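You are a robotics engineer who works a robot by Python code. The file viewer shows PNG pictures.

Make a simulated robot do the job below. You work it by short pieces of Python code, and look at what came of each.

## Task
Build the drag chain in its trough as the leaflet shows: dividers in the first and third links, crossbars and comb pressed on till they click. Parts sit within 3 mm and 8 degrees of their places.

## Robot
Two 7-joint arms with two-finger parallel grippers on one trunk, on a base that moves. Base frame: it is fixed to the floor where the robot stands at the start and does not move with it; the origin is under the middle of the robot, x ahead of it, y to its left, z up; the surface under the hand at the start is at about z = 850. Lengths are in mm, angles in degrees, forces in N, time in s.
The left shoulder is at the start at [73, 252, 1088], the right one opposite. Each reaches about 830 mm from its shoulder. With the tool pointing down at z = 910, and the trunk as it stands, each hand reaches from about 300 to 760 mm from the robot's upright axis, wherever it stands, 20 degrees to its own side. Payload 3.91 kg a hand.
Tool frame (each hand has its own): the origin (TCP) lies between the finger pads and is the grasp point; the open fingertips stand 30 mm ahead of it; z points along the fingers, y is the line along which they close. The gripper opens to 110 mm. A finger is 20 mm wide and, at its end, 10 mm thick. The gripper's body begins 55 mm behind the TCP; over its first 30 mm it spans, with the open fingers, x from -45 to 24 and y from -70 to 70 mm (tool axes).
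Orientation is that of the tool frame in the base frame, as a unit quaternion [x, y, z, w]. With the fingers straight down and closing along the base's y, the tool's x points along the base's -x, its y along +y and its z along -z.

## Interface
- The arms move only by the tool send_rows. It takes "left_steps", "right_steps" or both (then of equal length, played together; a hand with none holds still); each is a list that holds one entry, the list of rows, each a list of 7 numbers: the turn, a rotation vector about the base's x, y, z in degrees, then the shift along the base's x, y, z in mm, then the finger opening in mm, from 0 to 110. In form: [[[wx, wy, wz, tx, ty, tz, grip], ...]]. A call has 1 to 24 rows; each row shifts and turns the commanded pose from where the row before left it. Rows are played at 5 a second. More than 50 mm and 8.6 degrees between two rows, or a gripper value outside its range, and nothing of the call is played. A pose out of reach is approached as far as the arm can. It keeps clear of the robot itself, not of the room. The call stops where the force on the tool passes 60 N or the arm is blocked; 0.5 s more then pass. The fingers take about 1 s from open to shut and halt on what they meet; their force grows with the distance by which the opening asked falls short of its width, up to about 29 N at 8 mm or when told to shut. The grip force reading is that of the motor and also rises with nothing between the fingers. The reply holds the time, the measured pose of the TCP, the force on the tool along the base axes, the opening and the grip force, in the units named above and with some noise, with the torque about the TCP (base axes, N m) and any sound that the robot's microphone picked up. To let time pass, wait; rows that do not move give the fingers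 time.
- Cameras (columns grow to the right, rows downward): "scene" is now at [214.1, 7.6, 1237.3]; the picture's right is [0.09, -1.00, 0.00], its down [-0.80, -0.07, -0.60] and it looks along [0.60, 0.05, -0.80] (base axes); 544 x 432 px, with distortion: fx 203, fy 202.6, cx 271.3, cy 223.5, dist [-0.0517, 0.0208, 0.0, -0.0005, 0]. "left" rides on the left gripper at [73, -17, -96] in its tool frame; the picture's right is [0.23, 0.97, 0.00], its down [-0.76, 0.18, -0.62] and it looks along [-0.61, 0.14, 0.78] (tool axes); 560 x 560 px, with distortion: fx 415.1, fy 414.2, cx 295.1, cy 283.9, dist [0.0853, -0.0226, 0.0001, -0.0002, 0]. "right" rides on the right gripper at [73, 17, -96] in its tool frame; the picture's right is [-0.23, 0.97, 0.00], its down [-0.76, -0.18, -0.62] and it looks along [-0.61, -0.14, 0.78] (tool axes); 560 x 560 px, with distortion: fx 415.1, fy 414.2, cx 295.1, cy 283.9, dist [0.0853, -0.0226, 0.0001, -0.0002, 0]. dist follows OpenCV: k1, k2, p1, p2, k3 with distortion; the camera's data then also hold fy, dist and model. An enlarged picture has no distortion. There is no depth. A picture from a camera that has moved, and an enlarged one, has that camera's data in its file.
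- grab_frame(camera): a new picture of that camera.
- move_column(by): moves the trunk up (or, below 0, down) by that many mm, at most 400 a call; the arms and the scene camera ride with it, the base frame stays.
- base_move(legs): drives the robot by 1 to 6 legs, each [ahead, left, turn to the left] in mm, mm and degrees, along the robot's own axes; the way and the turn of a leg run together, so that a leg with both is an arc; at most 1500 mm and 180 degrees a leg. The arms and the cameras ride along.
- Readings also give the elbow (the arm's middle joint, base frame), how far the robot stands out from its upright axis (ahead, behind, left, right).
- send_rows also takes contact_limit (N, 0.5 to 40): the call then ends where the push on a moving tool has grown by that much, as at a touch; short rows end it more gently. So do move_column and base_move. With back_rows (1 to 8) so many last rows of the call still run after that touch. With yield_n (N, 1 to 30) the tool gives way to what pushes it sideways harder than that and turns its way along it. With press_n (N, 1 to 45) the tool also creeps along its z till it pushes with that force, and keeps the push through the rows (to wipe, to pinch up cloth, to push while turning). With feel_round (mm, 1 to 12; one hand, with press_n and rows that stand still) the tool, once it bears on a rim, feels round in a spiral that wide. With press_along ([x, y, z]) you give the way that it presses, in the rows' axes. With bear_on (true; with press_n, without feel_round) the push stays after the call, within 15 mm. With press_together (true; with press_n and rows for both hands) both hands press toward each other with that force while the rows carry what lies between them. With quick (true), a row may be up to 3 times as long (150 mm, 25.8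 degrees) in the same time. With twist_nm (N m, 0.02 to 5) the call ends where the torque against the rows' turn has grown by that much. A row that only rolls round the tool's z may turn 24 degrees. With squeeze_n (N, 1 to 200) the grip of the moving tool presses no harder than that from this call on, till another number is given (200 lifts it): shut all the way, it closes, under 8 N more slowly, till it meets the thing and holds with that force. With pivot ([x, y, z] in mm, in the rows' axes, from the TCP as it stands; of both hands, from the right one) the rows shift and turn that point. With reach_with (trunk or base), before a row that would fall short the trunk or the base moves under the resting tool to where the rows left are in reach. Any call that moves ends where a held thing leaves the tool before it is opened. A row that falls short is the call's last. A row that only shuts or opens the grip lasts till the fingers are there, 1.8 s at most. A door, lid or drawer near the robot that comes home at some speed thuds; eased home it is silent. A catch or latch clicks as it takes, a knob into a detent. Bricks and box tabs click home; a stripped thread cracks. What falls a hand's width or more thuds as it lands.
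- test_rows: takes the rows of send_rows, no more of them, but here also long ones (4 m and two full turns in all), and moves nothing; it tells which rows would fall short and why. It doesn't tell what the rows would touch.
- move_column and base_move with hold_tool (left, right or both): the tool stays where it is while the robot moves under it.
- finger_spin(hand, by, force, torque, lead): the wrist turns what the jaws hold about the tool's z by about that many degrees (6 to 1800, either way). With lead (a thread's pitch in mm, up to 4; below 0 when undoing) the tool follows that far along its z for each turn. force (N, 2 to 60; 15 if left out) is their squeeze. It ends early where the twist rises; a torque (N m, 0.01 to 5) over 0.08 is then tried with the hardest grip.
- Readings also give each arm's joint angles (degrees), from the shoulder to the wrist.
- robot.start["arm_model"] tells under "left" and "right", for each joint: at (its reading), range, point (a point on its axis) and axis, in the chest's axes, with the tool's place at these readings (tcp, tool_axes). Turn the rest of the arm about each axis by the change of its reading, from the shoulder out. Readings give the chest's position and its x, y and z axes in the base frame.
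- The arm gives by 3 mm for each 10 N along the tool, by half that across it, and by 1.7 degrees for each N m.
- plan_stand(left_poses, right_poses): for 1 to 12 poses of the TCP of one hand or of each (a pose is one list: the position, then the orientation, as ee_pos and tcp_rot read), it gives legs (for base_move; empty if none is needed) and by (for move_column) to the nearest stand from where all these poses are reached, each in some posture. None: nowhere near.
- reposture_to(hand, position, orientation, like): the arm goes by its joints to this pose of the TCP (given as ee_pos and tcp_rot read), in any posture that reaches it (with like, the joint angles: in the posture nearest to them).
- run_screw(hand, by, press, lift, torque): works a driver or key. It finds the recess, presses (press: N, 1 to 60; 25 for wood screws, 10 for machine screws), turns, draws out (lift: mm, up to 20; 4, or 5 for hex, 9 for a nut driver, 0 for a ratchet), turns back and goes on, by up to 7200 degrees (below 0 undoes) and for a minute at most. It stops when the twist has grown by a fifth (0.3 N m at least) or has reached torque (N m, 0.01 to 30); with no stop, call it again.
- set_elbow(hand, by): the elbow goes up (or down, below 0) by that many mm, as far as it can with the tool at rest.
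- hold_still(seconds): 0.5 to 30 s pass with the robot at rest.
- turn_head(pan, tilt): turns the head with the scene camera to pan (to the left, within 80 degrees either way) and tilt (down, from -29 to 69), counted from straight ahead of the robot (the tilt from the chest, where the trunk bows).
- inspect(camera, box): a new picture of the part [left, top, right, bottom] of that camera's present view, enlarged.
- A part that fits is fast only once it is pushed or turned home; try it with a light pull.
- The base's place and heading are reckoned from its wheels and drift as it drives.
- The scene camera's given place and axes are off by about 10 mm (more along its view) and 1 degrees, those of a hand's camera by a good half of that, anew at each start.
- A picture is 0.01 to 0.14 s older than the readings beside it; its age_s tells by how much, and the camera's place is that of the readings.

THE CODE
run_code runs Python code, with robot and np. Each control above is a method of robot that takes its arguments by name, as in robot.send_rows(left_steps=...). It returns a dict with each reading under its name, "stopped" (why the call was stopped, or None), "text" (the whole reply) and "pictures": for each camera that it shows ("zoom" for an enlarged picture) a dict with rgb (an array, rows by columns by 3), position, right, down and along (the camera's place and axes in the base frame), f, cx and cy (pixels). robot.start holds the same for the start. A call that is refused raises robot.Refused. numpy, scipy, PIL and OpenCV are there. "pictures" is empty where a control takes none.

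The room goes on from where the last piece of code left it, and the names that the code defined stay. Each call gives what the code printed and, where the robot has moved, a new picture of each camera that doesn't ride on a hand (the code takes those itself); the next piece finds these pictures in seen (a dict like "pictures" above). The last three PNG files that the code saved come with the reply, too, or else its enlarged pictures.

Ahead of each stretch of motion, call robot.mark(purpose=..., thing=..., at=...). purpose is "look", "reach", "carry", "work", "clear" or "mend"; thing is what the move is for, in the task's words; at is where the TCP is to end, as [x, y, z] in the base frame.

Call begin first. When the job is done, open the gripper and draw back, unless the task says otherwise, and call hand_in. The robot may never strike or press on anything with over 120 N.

Request:
begin()

```text
The code runs in /workdir/runs/start0.
t: 0.0
left_ee_pos: [411.7, 132.6, 1206.3]
left_tcp_rot: [0.0, 1.0, 0.001, 0.0]
left_wrist_force: [-0.4, -0.5, -0.3]
left_ft_torque: [-0.03, 0.03, -0.01]
left_opening: 110.0
left_grip_force: 0.1
left_joint angles: [151.8, 29.7, -74.7, 95.9, -56.8, 115.2, -102.5]
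left_elbow: [331.5, 394.5, 1251.6]
right_ee_pos: [444.2, -227.6, 1180.6]
right_tcp_rot: [0.0, 1.0, 0.0, 0.0]
right_wrist_force: [0.0, 1.1, -0.2]
right_ft_torque: [-0.01, 0.0, 0.01]
right_opening: 109.8
right_grip_force: 0.1
right_joint angles: [151.2, 43.0, -80.8, 97.8, -61.4, 115.2, -116.9]
right_elbow: [297.1, -455.9, 1225.1]
trunk travel left (down, up): [-352.0, 162.0]
robot x, y, heading: [-1.8, -0.5, 0.1]
stands out: [493.0, 306.0, 464.0, 529.0]
chest position: [54.9, -0.5, 1097.9]
chest axes: [[0.8607, 0.0, -0.5092], [0.0, 1.0, 0.0], [0.5092, 0.0, 0.8607]]
head pan, tilt: [5.2, 53.0]
at 0 s; pictures: scene
```

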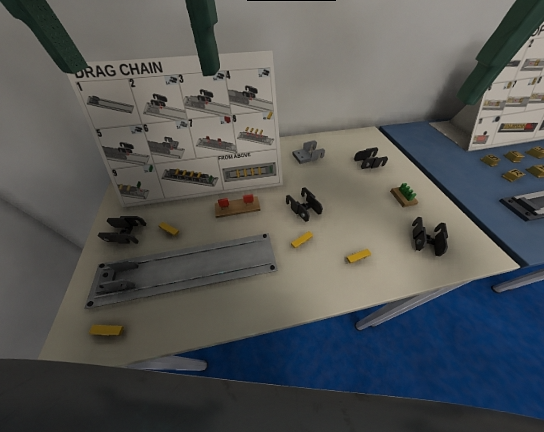

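```python
from PIL import Image
import cv2
def save(p,name):
    Image.fromarray(np.asarray(p['rgb']).astype(np.uint8)).save(name)
r=robot.inspect(camera='scene',box=[65,45,295,215]); save(r['pictures']['zoom'],'a.png')
z=r['pictures']['zoom']; print({k:v for k,v in z.items() if k!='rgb'}, z['rgb'].shape)
r=robot.grab_frame(camera='left'); save(r['pictures']['left'],'b.png');L0=r['pictures']['left']
print({k:v for k,v in L0.items() if k!='rgb'})
r=robot.grab_frame(camera='right'); save(r['pictures']['right'],'c.png');R0=r['pictures']['right']
print(robot.start.keys())
print(robot.start['arm_model'])
```

```text
{'position': array([ 214.1,    7.6, 1237.3]), 'right': array([ 0.0903, -0.9959,  0.    ]), 'down': array([-0.7957, -0.0721, -0.6013]), 'along': array([ 0.5989,  0.0543, -0.799 ]), 'f': 465.4, 'cx': 487.7, 'cy': 438.8, 'age_s': 0.04} (435, 544, 3)
{'position': array([ 337.8,  114.7, 1304. ]), 'right': array([-0.2263,  0.974 ,  0.001 ]), 'down': array([0.7622, 0.1765, 0.6229]), 'along': array([ 0.6065,  0.1417, -0.7823]), 'f': 415.1, 'cx': 295.1, 'cy': 283.9, 'fy': 414.2, 'dist': array([ 0.0853, -0.0226,  0.0001, -0.0002,  0.    ]), 'model': 'radial', 'age_s': 0.042}
dict_keys(['stopped', 'text', 't', 'left_ee_pos', 'left_tcp_rot', 'left_wrist_force', 'left_ft_torque', 'left_opening', 'left_grip_force', 'left_joint angles', 'left_elbow', 'right_ee_pos', 'right_tcp_rot', 'right_wrist_force', 'right_ft_torque', 'right_opening', 'right_grip_force', 'right_joint angles', 'right_elbow', 'trunk travel left (down, up)', 'robot x, y, heading', 'stands out', 'chest position', 'chest axes', 'head pan, tilt', 'pictures', 'arm_model'])
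{'left': {'at': [151.81, 29.74, -74.69, 95.86, -56.79, 115.16, -102.46], 'range': [[-66.0, 170.0], [-23.0, 147.0], [-147.0, 147.0], [2.0, 144.0], [-164.0, 164.0], [-115.0, 115.0], [-172.0, 172.0]], 'point': [[20.0, 182.0, 0.0], [20.0, 252.0, 0.0], [61.0, 301.5, 76.4], [156.3, 392.0, 271.1], [163.8, 317.3, 341.3], [153.7, 132.7, 438.5], [181.7, 132.7, 391.2]], 'axis': [[0.0, -1.0, 0.0], [-0.8814, 0.0, 0.4725], [-0.4102, -0.4961, -0.7653], [0.912, -0.2292, -0.3403], [0.0484, 0.8838, -0.4654], [0.8403, 0.2158, 0.4973], [-0.5093, 0.0, 0.8606]], 'slides': [False, False, False, False, False, False, False], 'tcp': [250.4, 132.7, 275.0], 'tool_axes': [[-0.8606, 0.0, -0.5093], [0.0, 1.0, 0.0], [0.5093, 0.0, -0.8606]]}, 'right': {'at': [151.23, 43.04, -80.82, 97.78, -61.41, 115.16, -116.87], 'range': [[-66.0, 170.0], [-23.0, 147.0], [-147.0, 147.0], [2.0, 144.0], [-164.0, 164.0], [-115.0, 115.0], [-172.0, 172.0]], 'point': [[20.0, -182.0, 0.0], [20.0, -252.0, 0.0], [55.1, -320.1, 64.0], [142.6, -457.5, 233.2], [167.1, -395.5, 311.4], [195.4, -226.9, 431.5], [223.4, -226.9, 384.2]], 'axis': [[0.0, -1.0, 0.0], [0.8765, 0.0, -0.4814], [0.3518, -0.6825, 0.6406], [-0.9177, -0.1165, 0.3798], [0.1353, 0.8072, 0.5745], [-0.7672, 0.4523, -0.4548], [0.51, 0.0001, -0.8602]], 'slides': [False, False, False, False, False, False, False], 'tcp': [292.3, -226.9, 268.0], 'tool_axes': [[-0.8602, 0.0003, -0.51], [0.0003, 1.0, 0.0002], [0.51, 0.0001, -0.8602]]}}
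at 0 s; pictures: a.png, b.png, c.png
```

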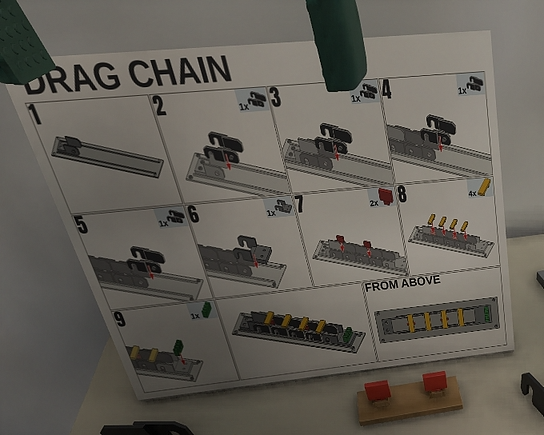

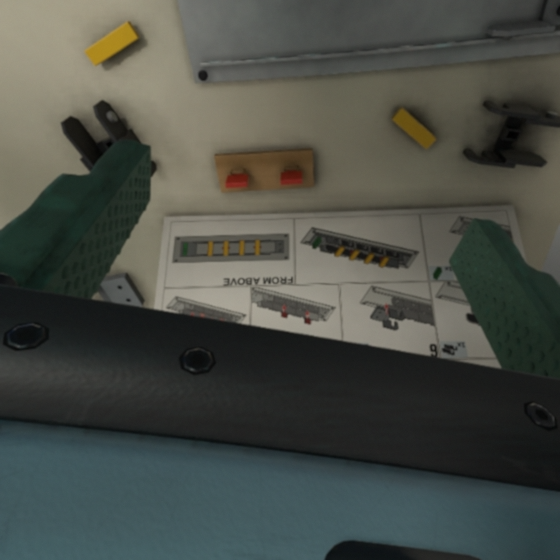

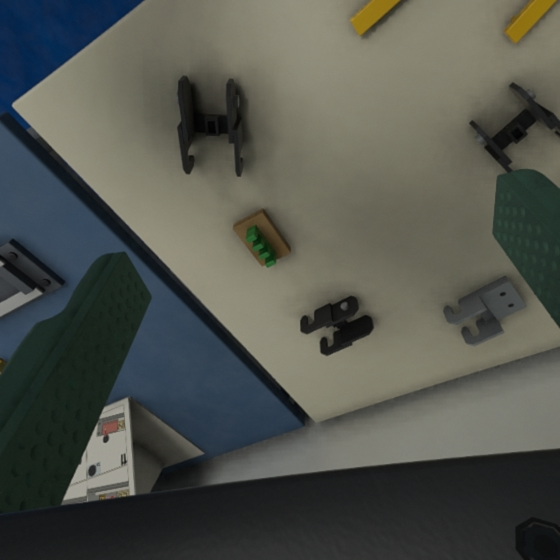

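```python
def zoom(cam,box,name=None,scale=1):
    r=robot.inspect(camera=cam,box=box); p=r['pictures']['zoom']
    if name:
        im=Image.fromarray(np.asarray(p['rgb']).astype(np.uint8))
        if scale!=1: im=im.resize((int(im.width*scale),int(im.height*scale)),Image.LANCZOS)
        im.save(name)
    return p
zoom('scene',[76,70,186,130],'a.png',2)
zoom('scene',[176,62,276,122],'b.png',2)
zoom('scene',[88,115,198,175],'c.png',2)
```

```text
at 0 s; pictures: a.png, b.png, c.png
```

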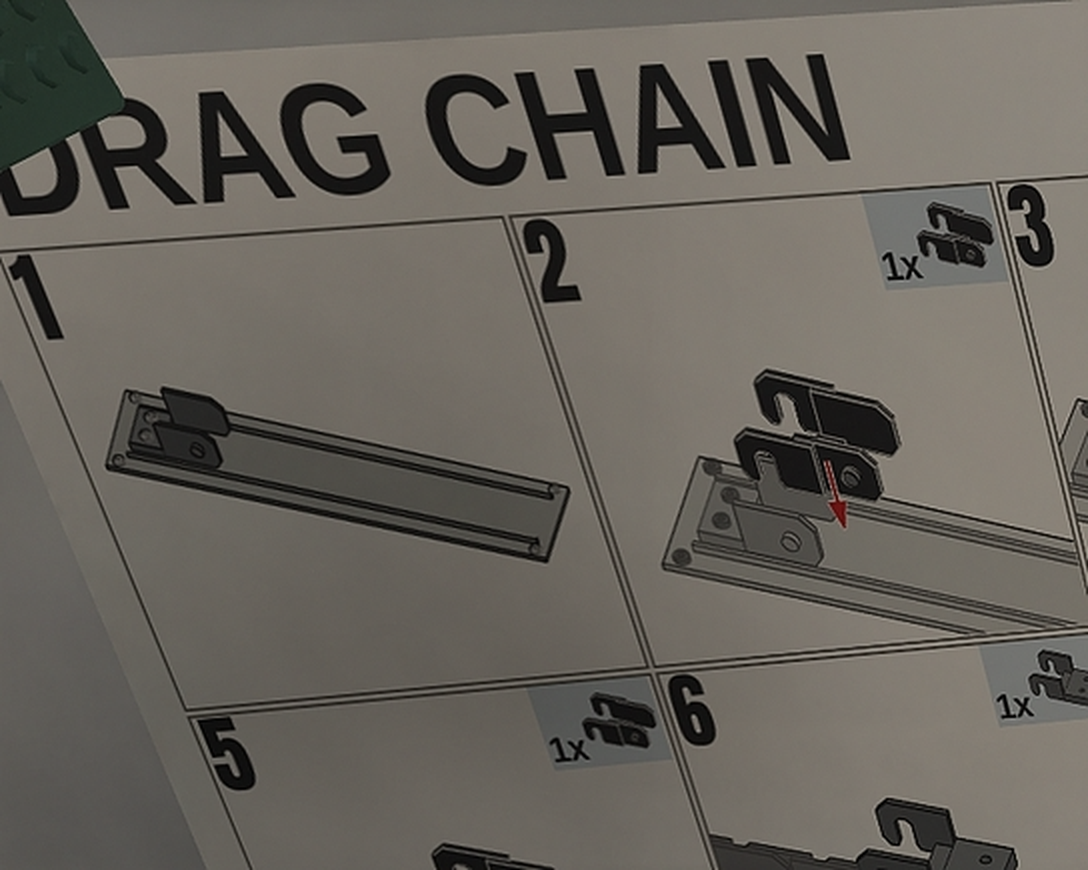

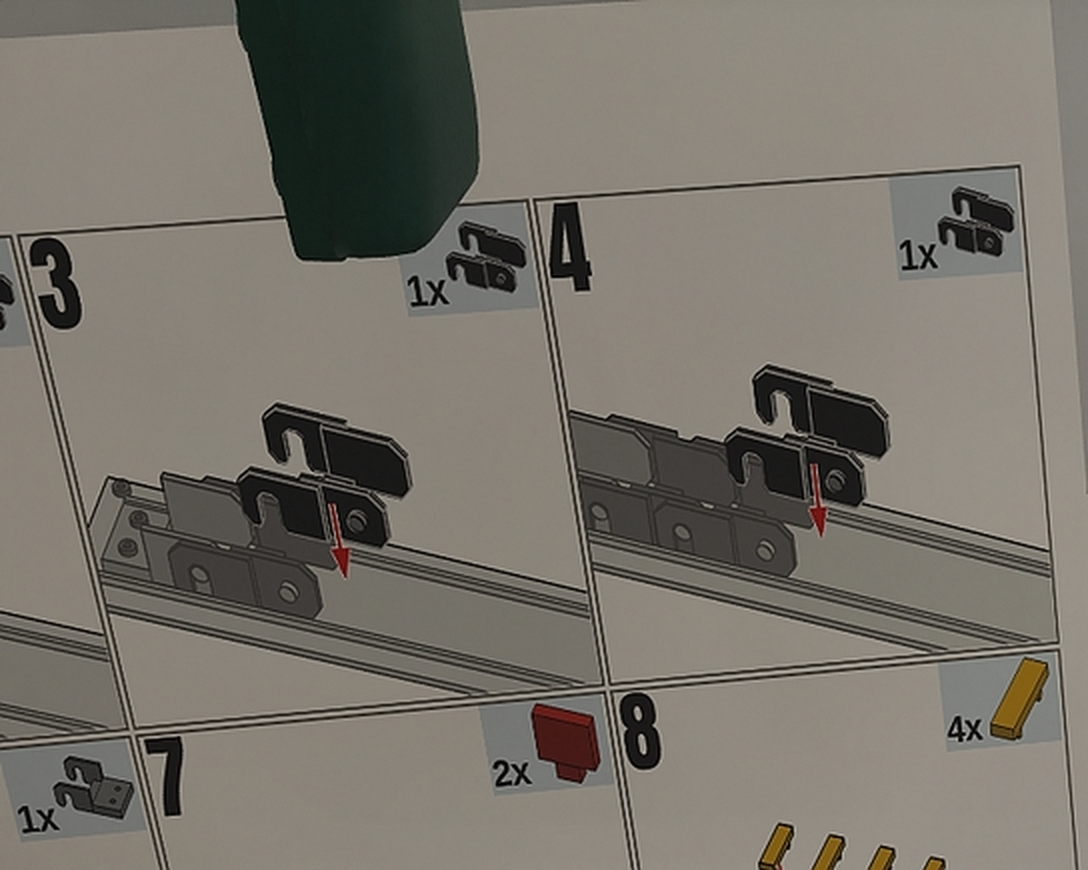

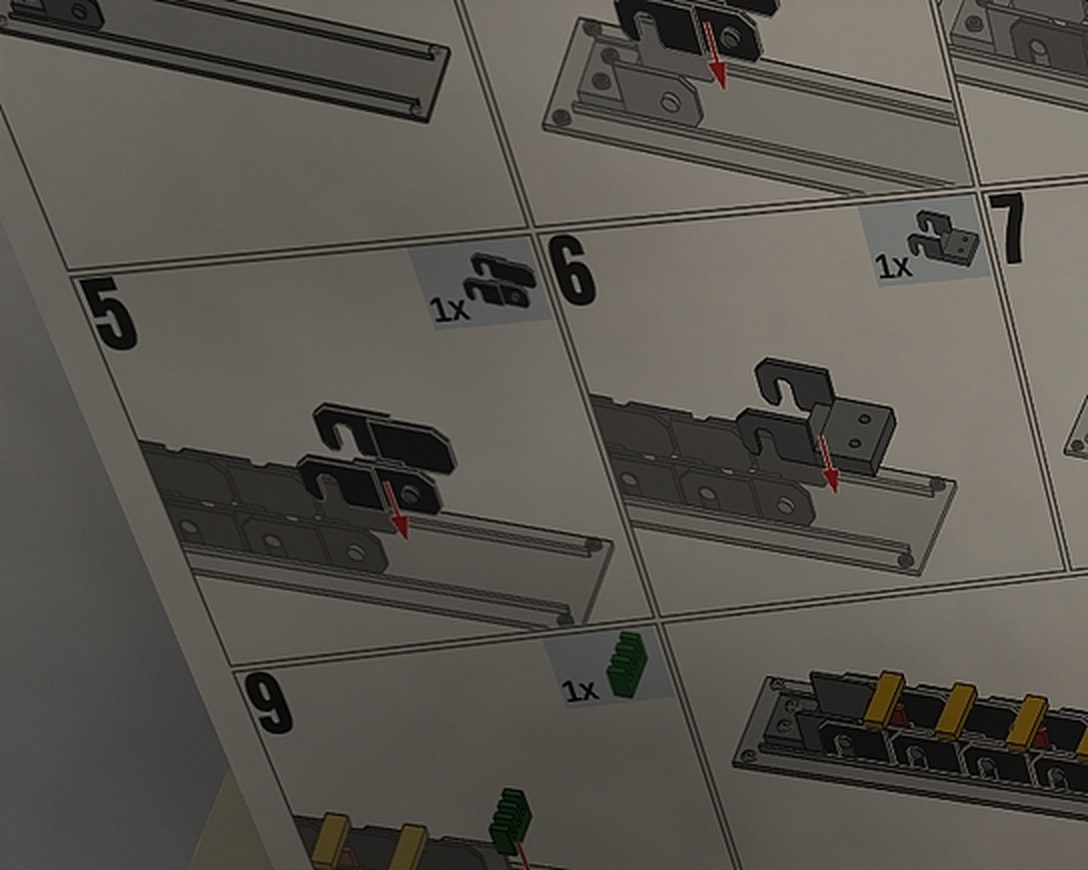

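```python
zoom('scene',[188,104,280,160],'a.png',2)
zoom('scene',[105,150,195,210],'b.png',2)
zoom('scene',[190,145,282,195],'c.png',2)
```

```text
at 0 s; pictures: a.png, b.png, c.png
```

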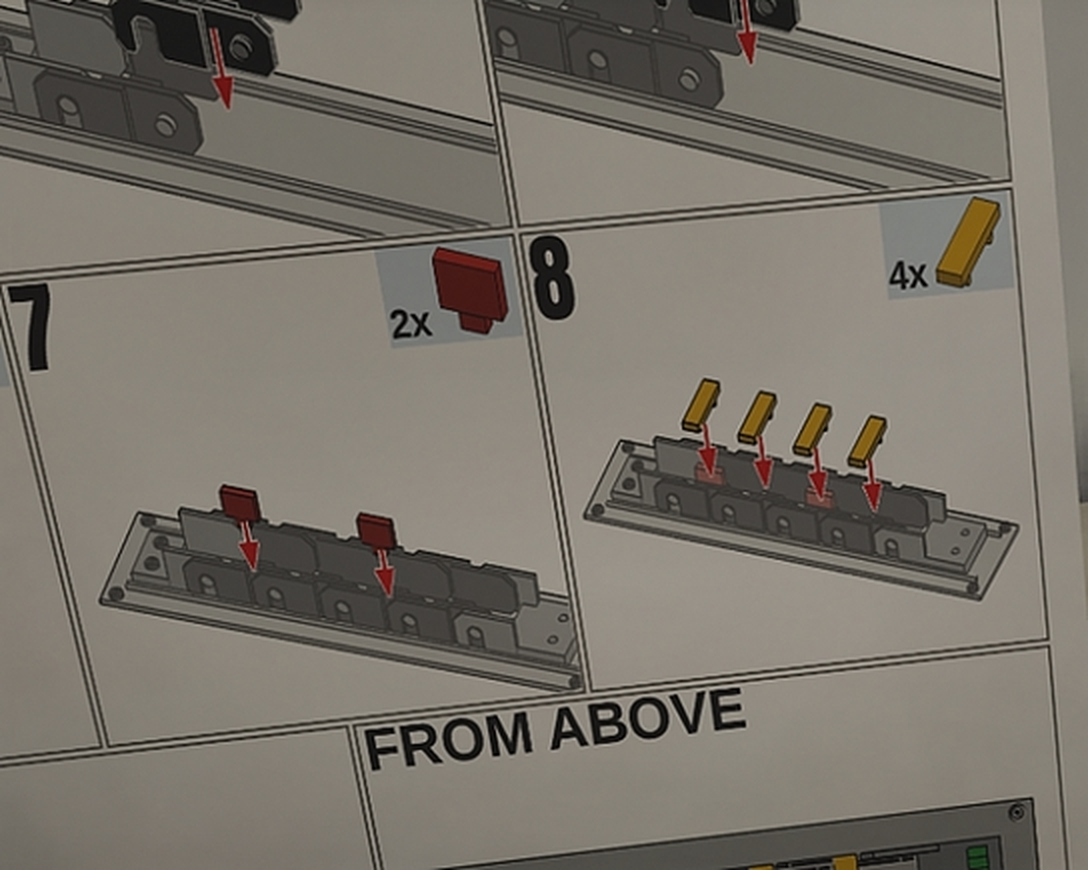

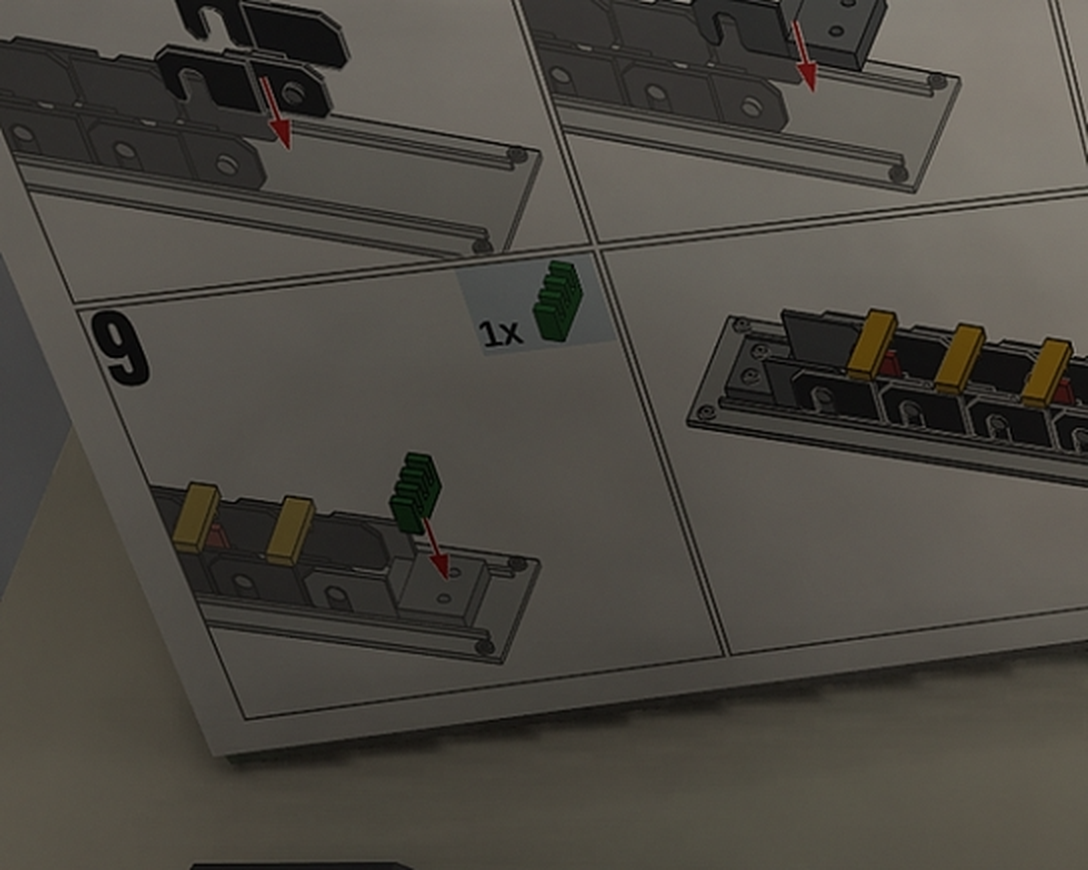

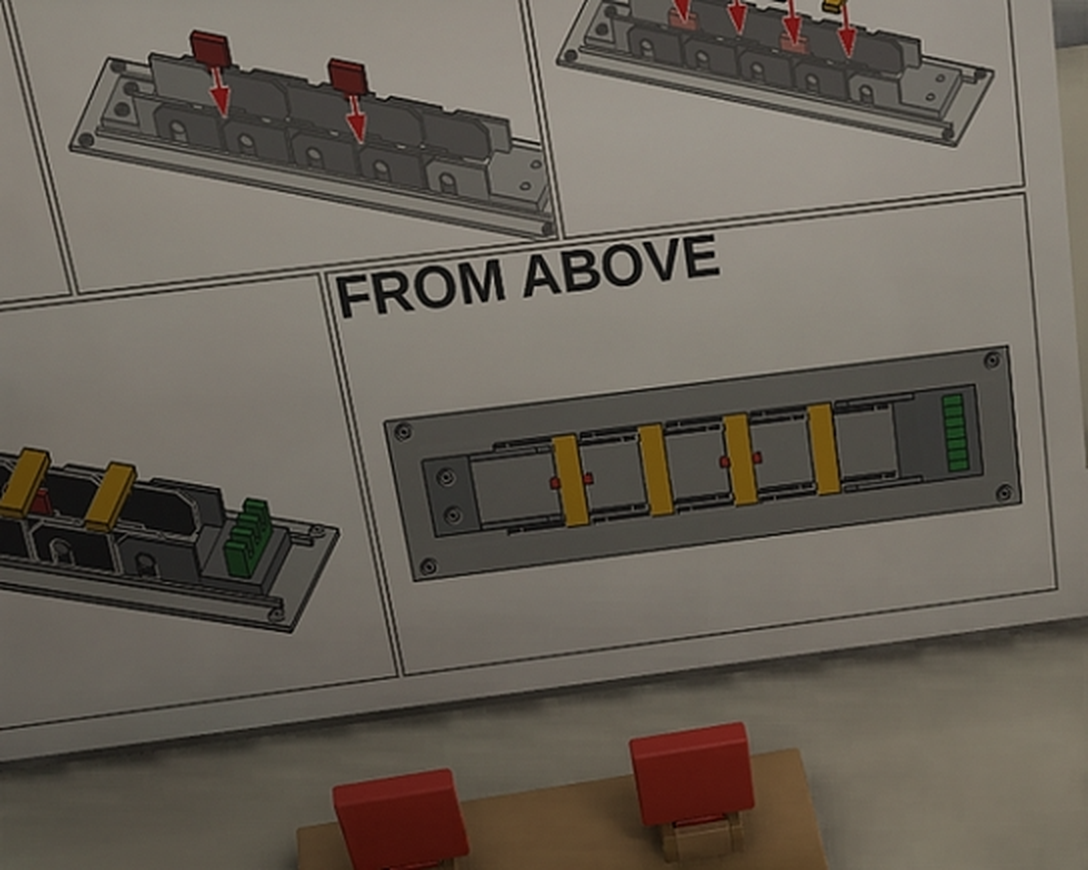

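```python
Z={}
Z['tl']=zoom('scene',[75,245,165,317],'a.png',2)
Z['tr']=zoom('scene',[200,215,290,287],'b.png',2)
Z['l1']=zoom('scene',[92,195,182,267],'c.png',2)
```

```text
at 0 s; pictures: a.png, b.png, c.png
```

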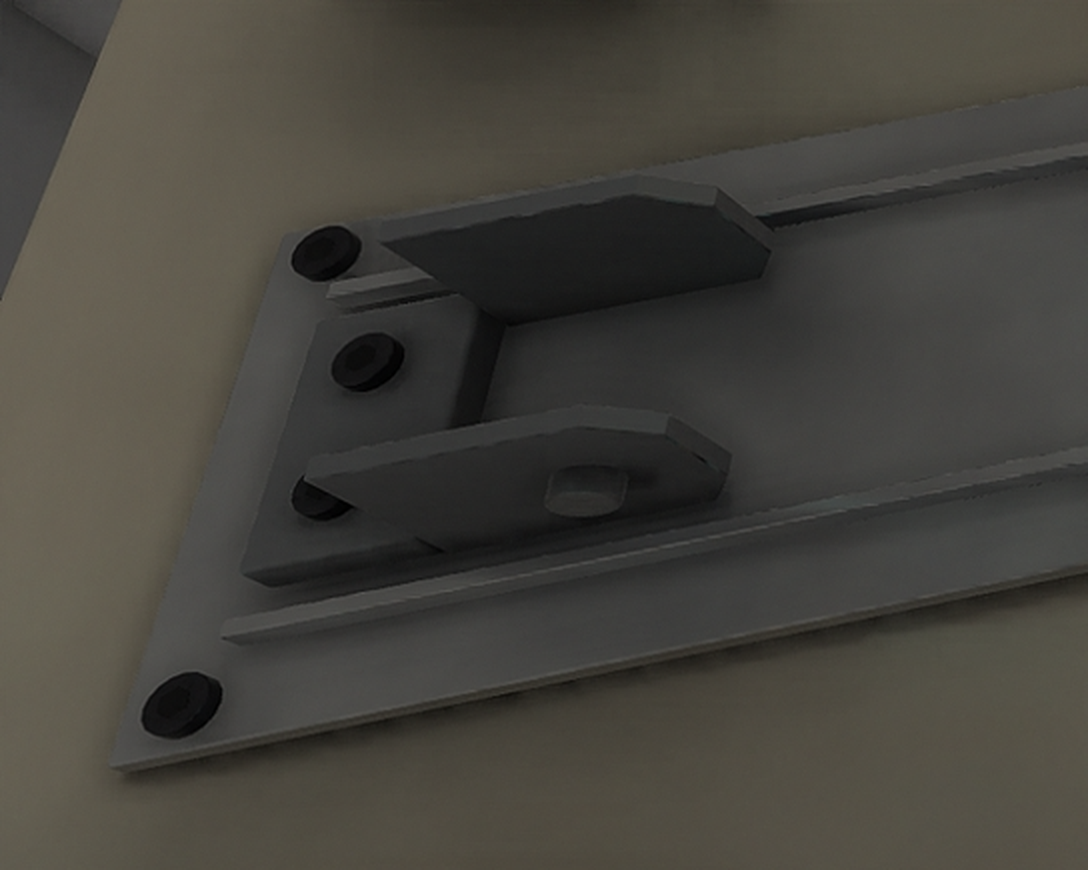

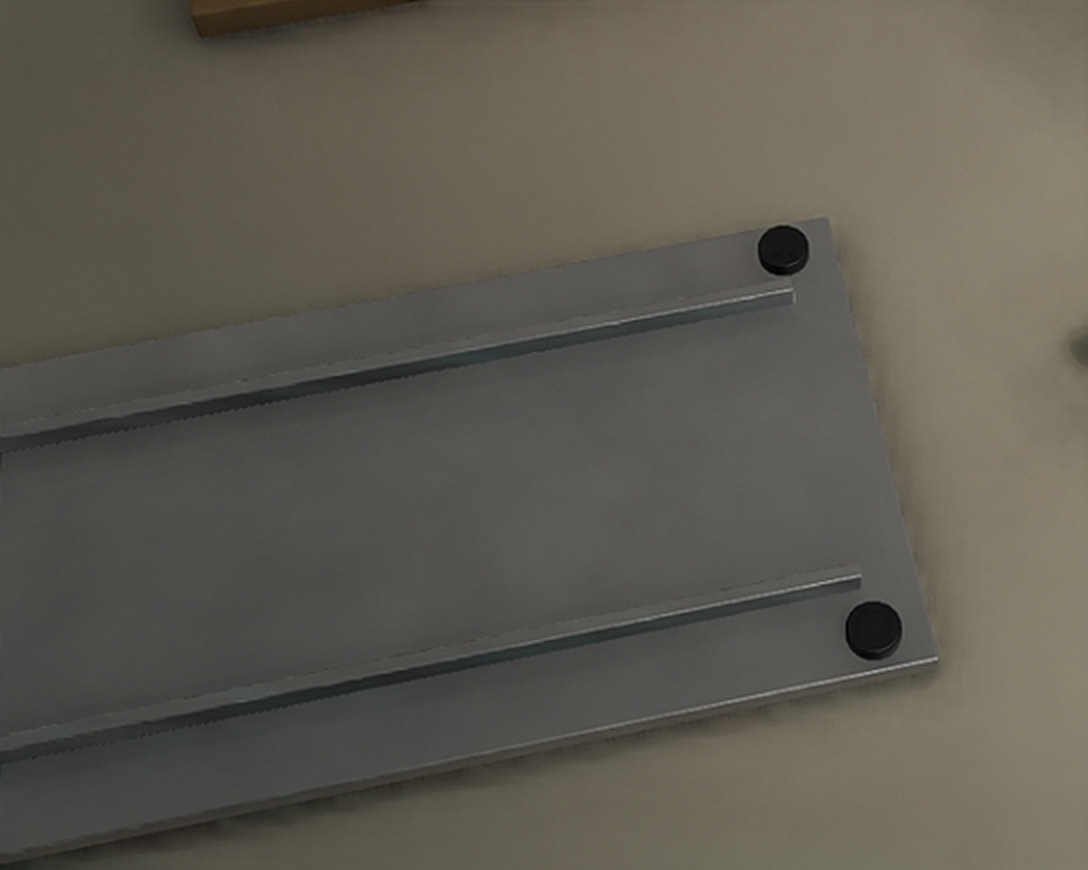

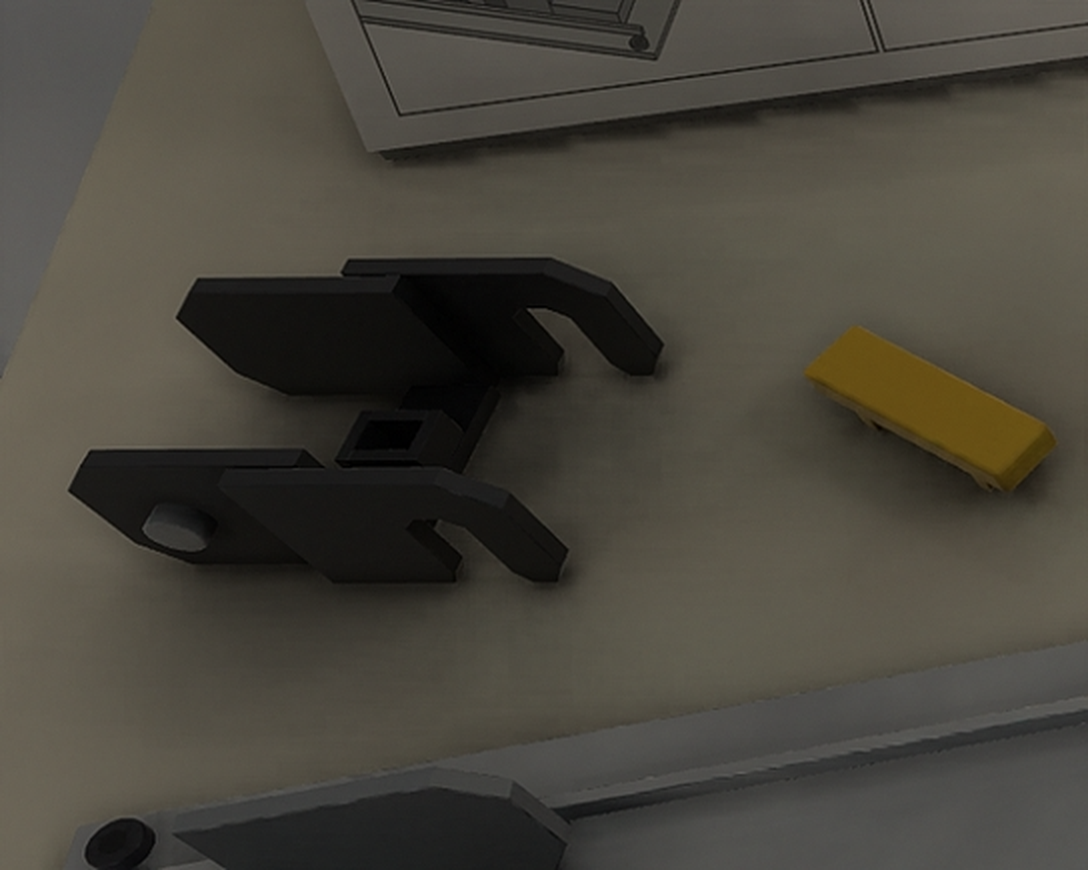

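```python
Z['l2']=zoom('scene',[260,180,350,252],'a.png',2)
Z['l3']=zoom('scene',[295,125,395,197],'b.png',2)
Z['l4']=zoom('scene',[375,178,470,262],'c.png',2)
```

```text
at 0 s; pictures: a.png, b.png, c.png
```

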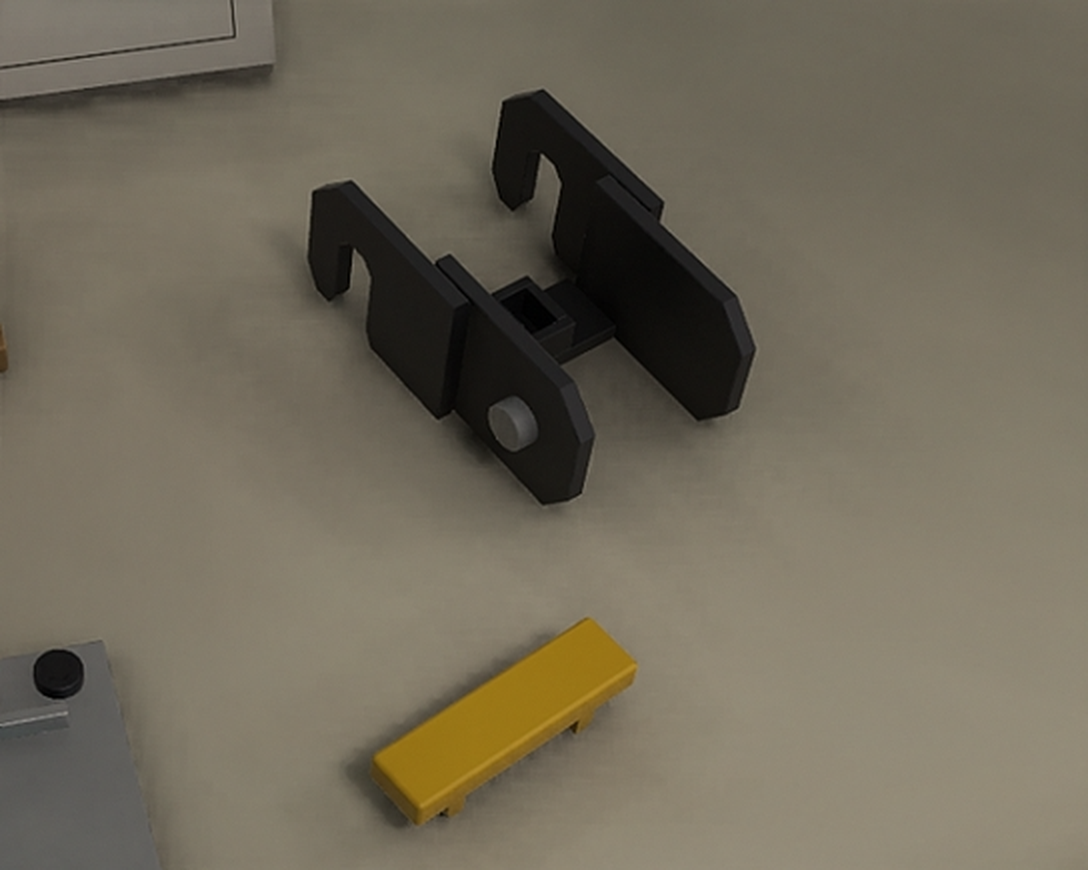

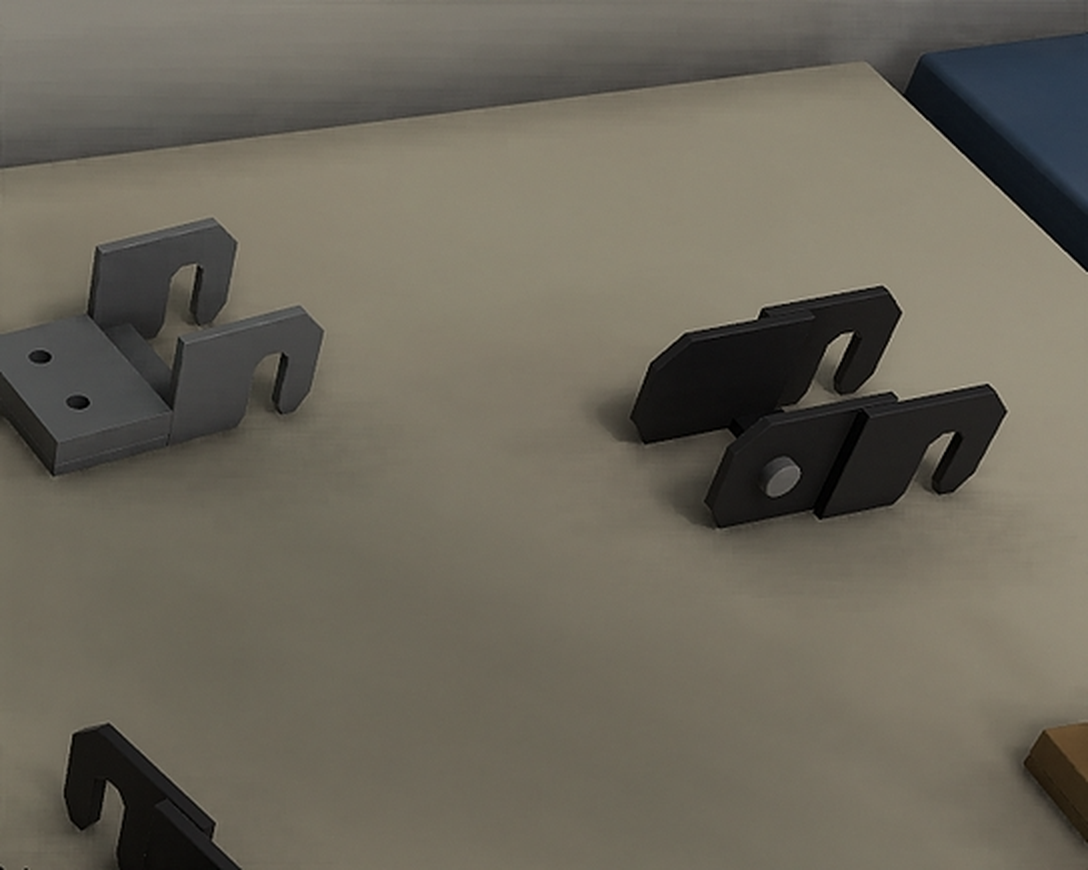

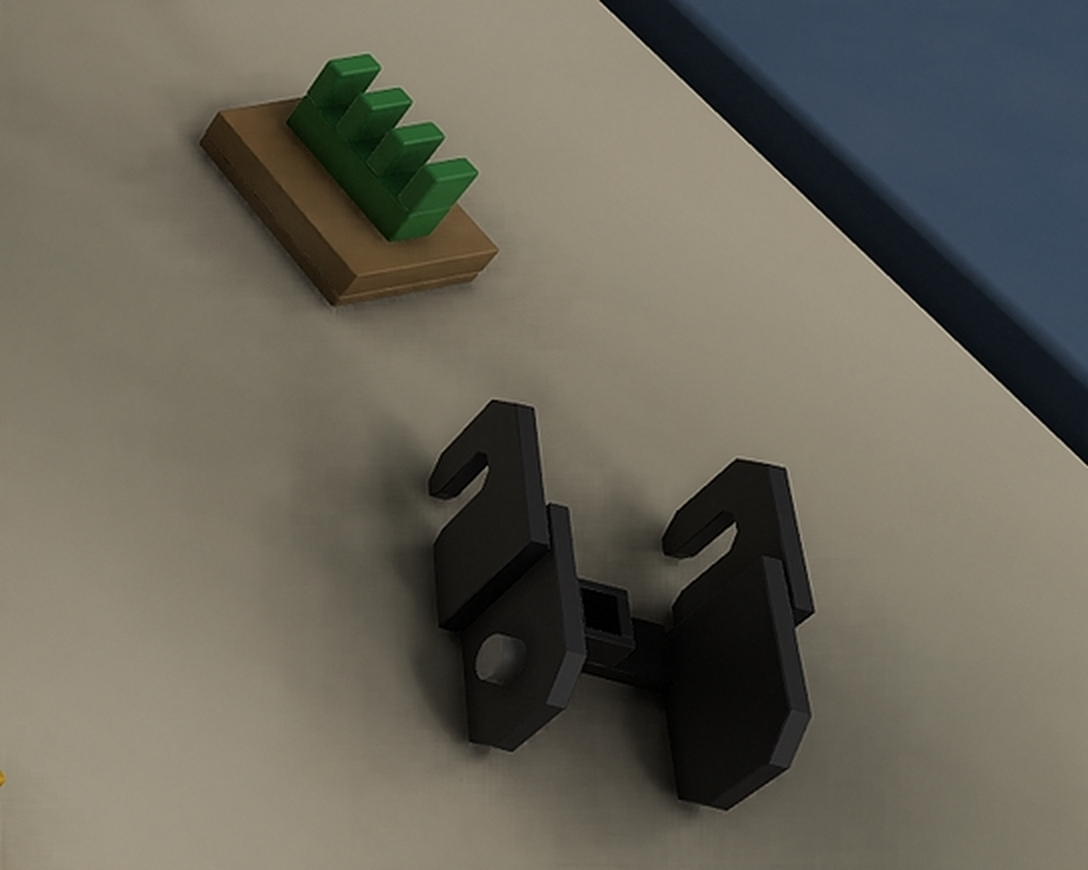

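```python
Z['dv']=zoom('scene',[195,170,285,242],'a.png',2)
Z['cb3']=zoom('scene',[290,215,380,287],'b.png',2)
Z['cb4']=zoom('scene',[65,290,155,362],'c.png',2)
```

```text
at 0 s; pictures: a.png, b.png, c.png
```

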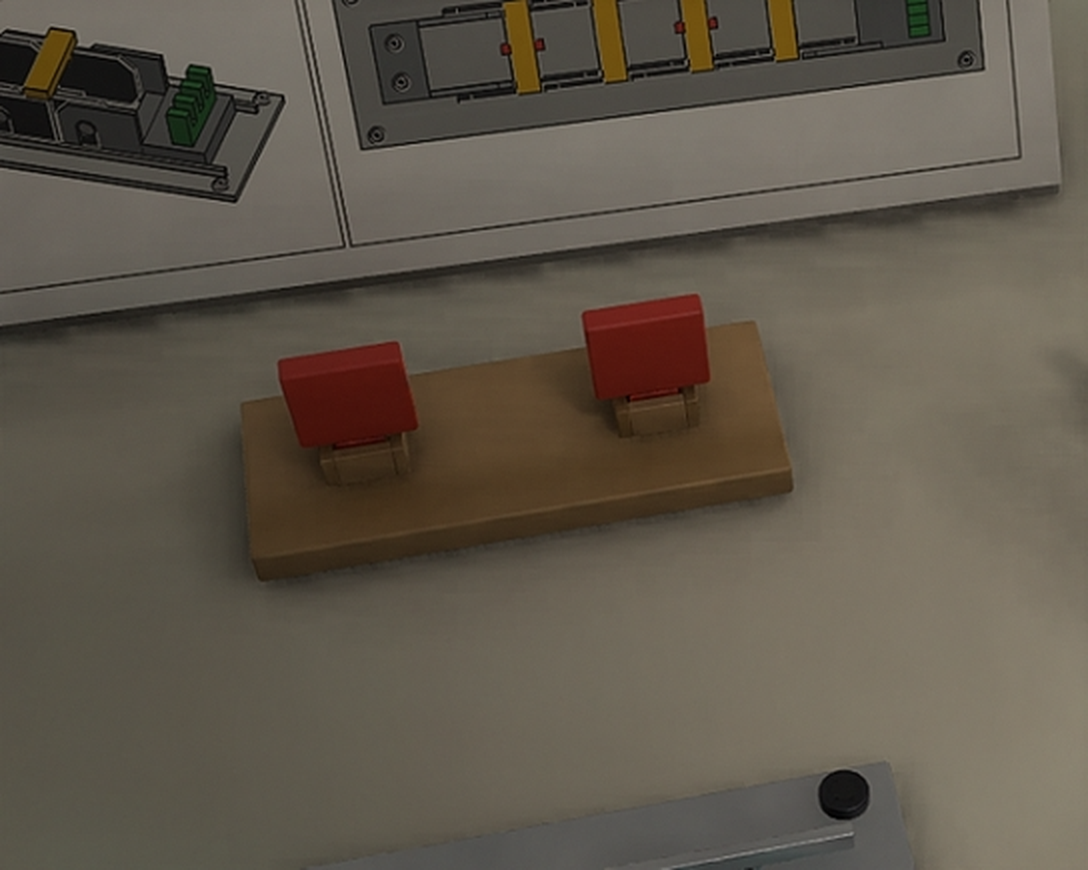

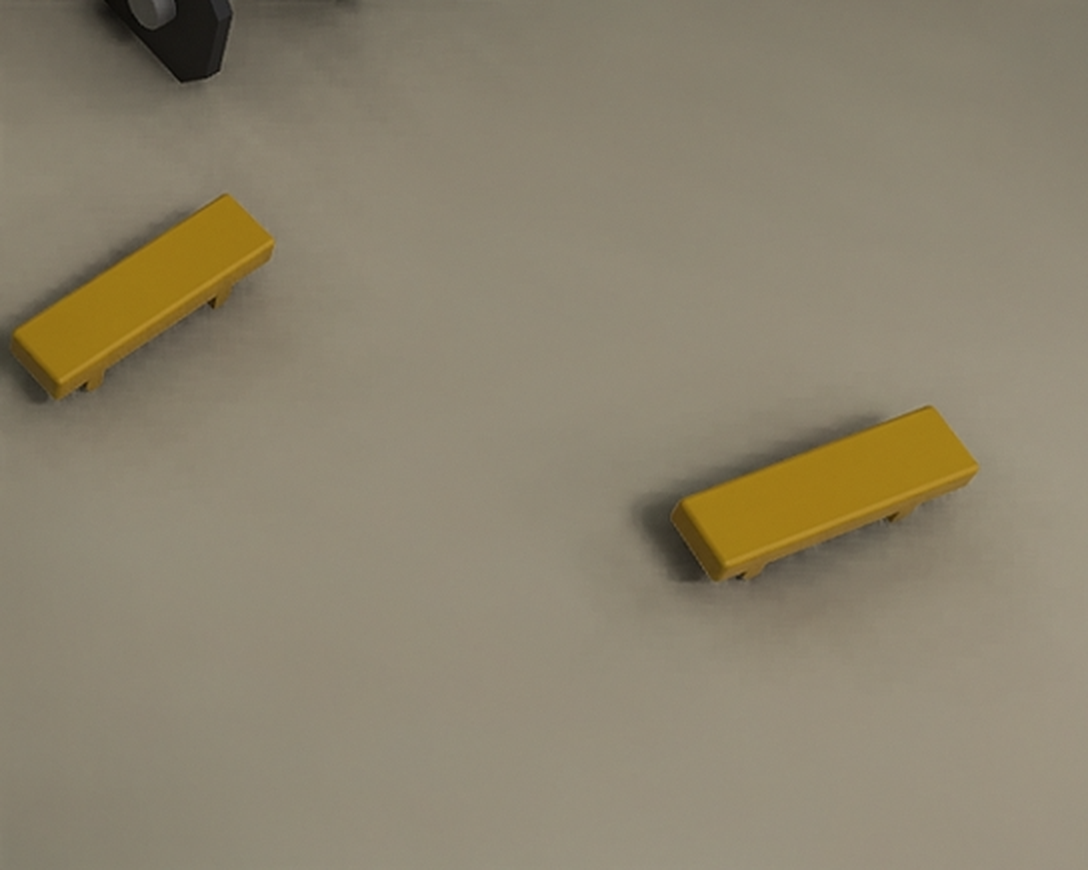

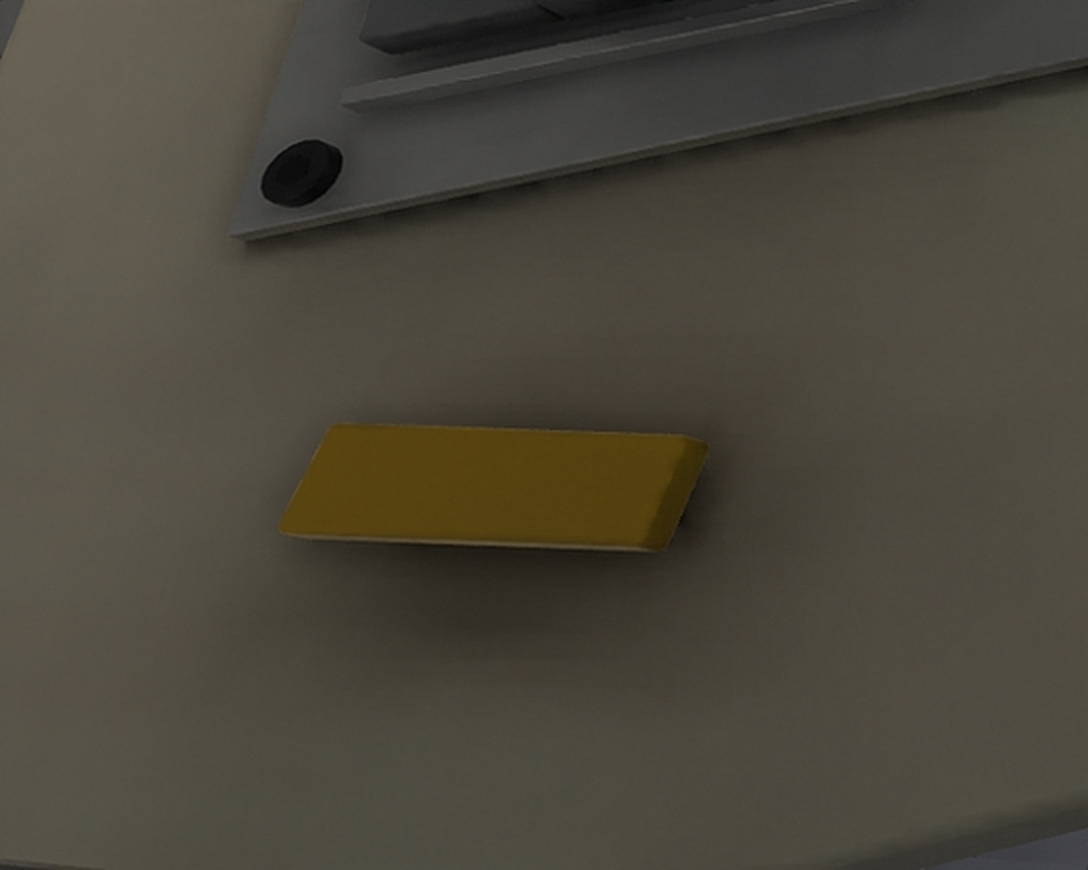

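```python
Z['end']=zoom('scene',[265,117,355,189],'a.png',2)
Z['L_a']=zoom('left',[70,0,330,260],'b.png',2)
Z['L_b']=zoom('left',[370,0,560,190],'c.png',2)
for k,p in Z.items(): print(k,p['rgb'].shape,p['f'],p['cx'],p['cy'])
```

```text
tl (435, 544, 3) 1164.6 1161.6 -122.6
tr (435, 544, 3) 1212.1 430.9 51.2
l1 (435, 544, 3) 1169.8 1062.9 172.9
l2 (435, 544, 3) 1212.1 68.3 262.9
l3 (435, 544, 3) 1069.6 -125.1 554.5
l4 (435, 544, 3) 1015.4 -504.9 235.6
dv (435, 544, 3) 1213.5 461.0 323.7
cb3 (435, 544, 3) 1200.1 -110.7 51.6
cb4 (435, 544, 3) 1170.8 1227.2 -391.2
end (435, 544, 3) 1189.8 40.1 638.0
L_a (560, 560, 3) 911.9 483.3 608.0
L_b (560, 560, 3) 1261.9 -220.2 836.3
at 0 s; pictures: a.png, b.png, c.png
```

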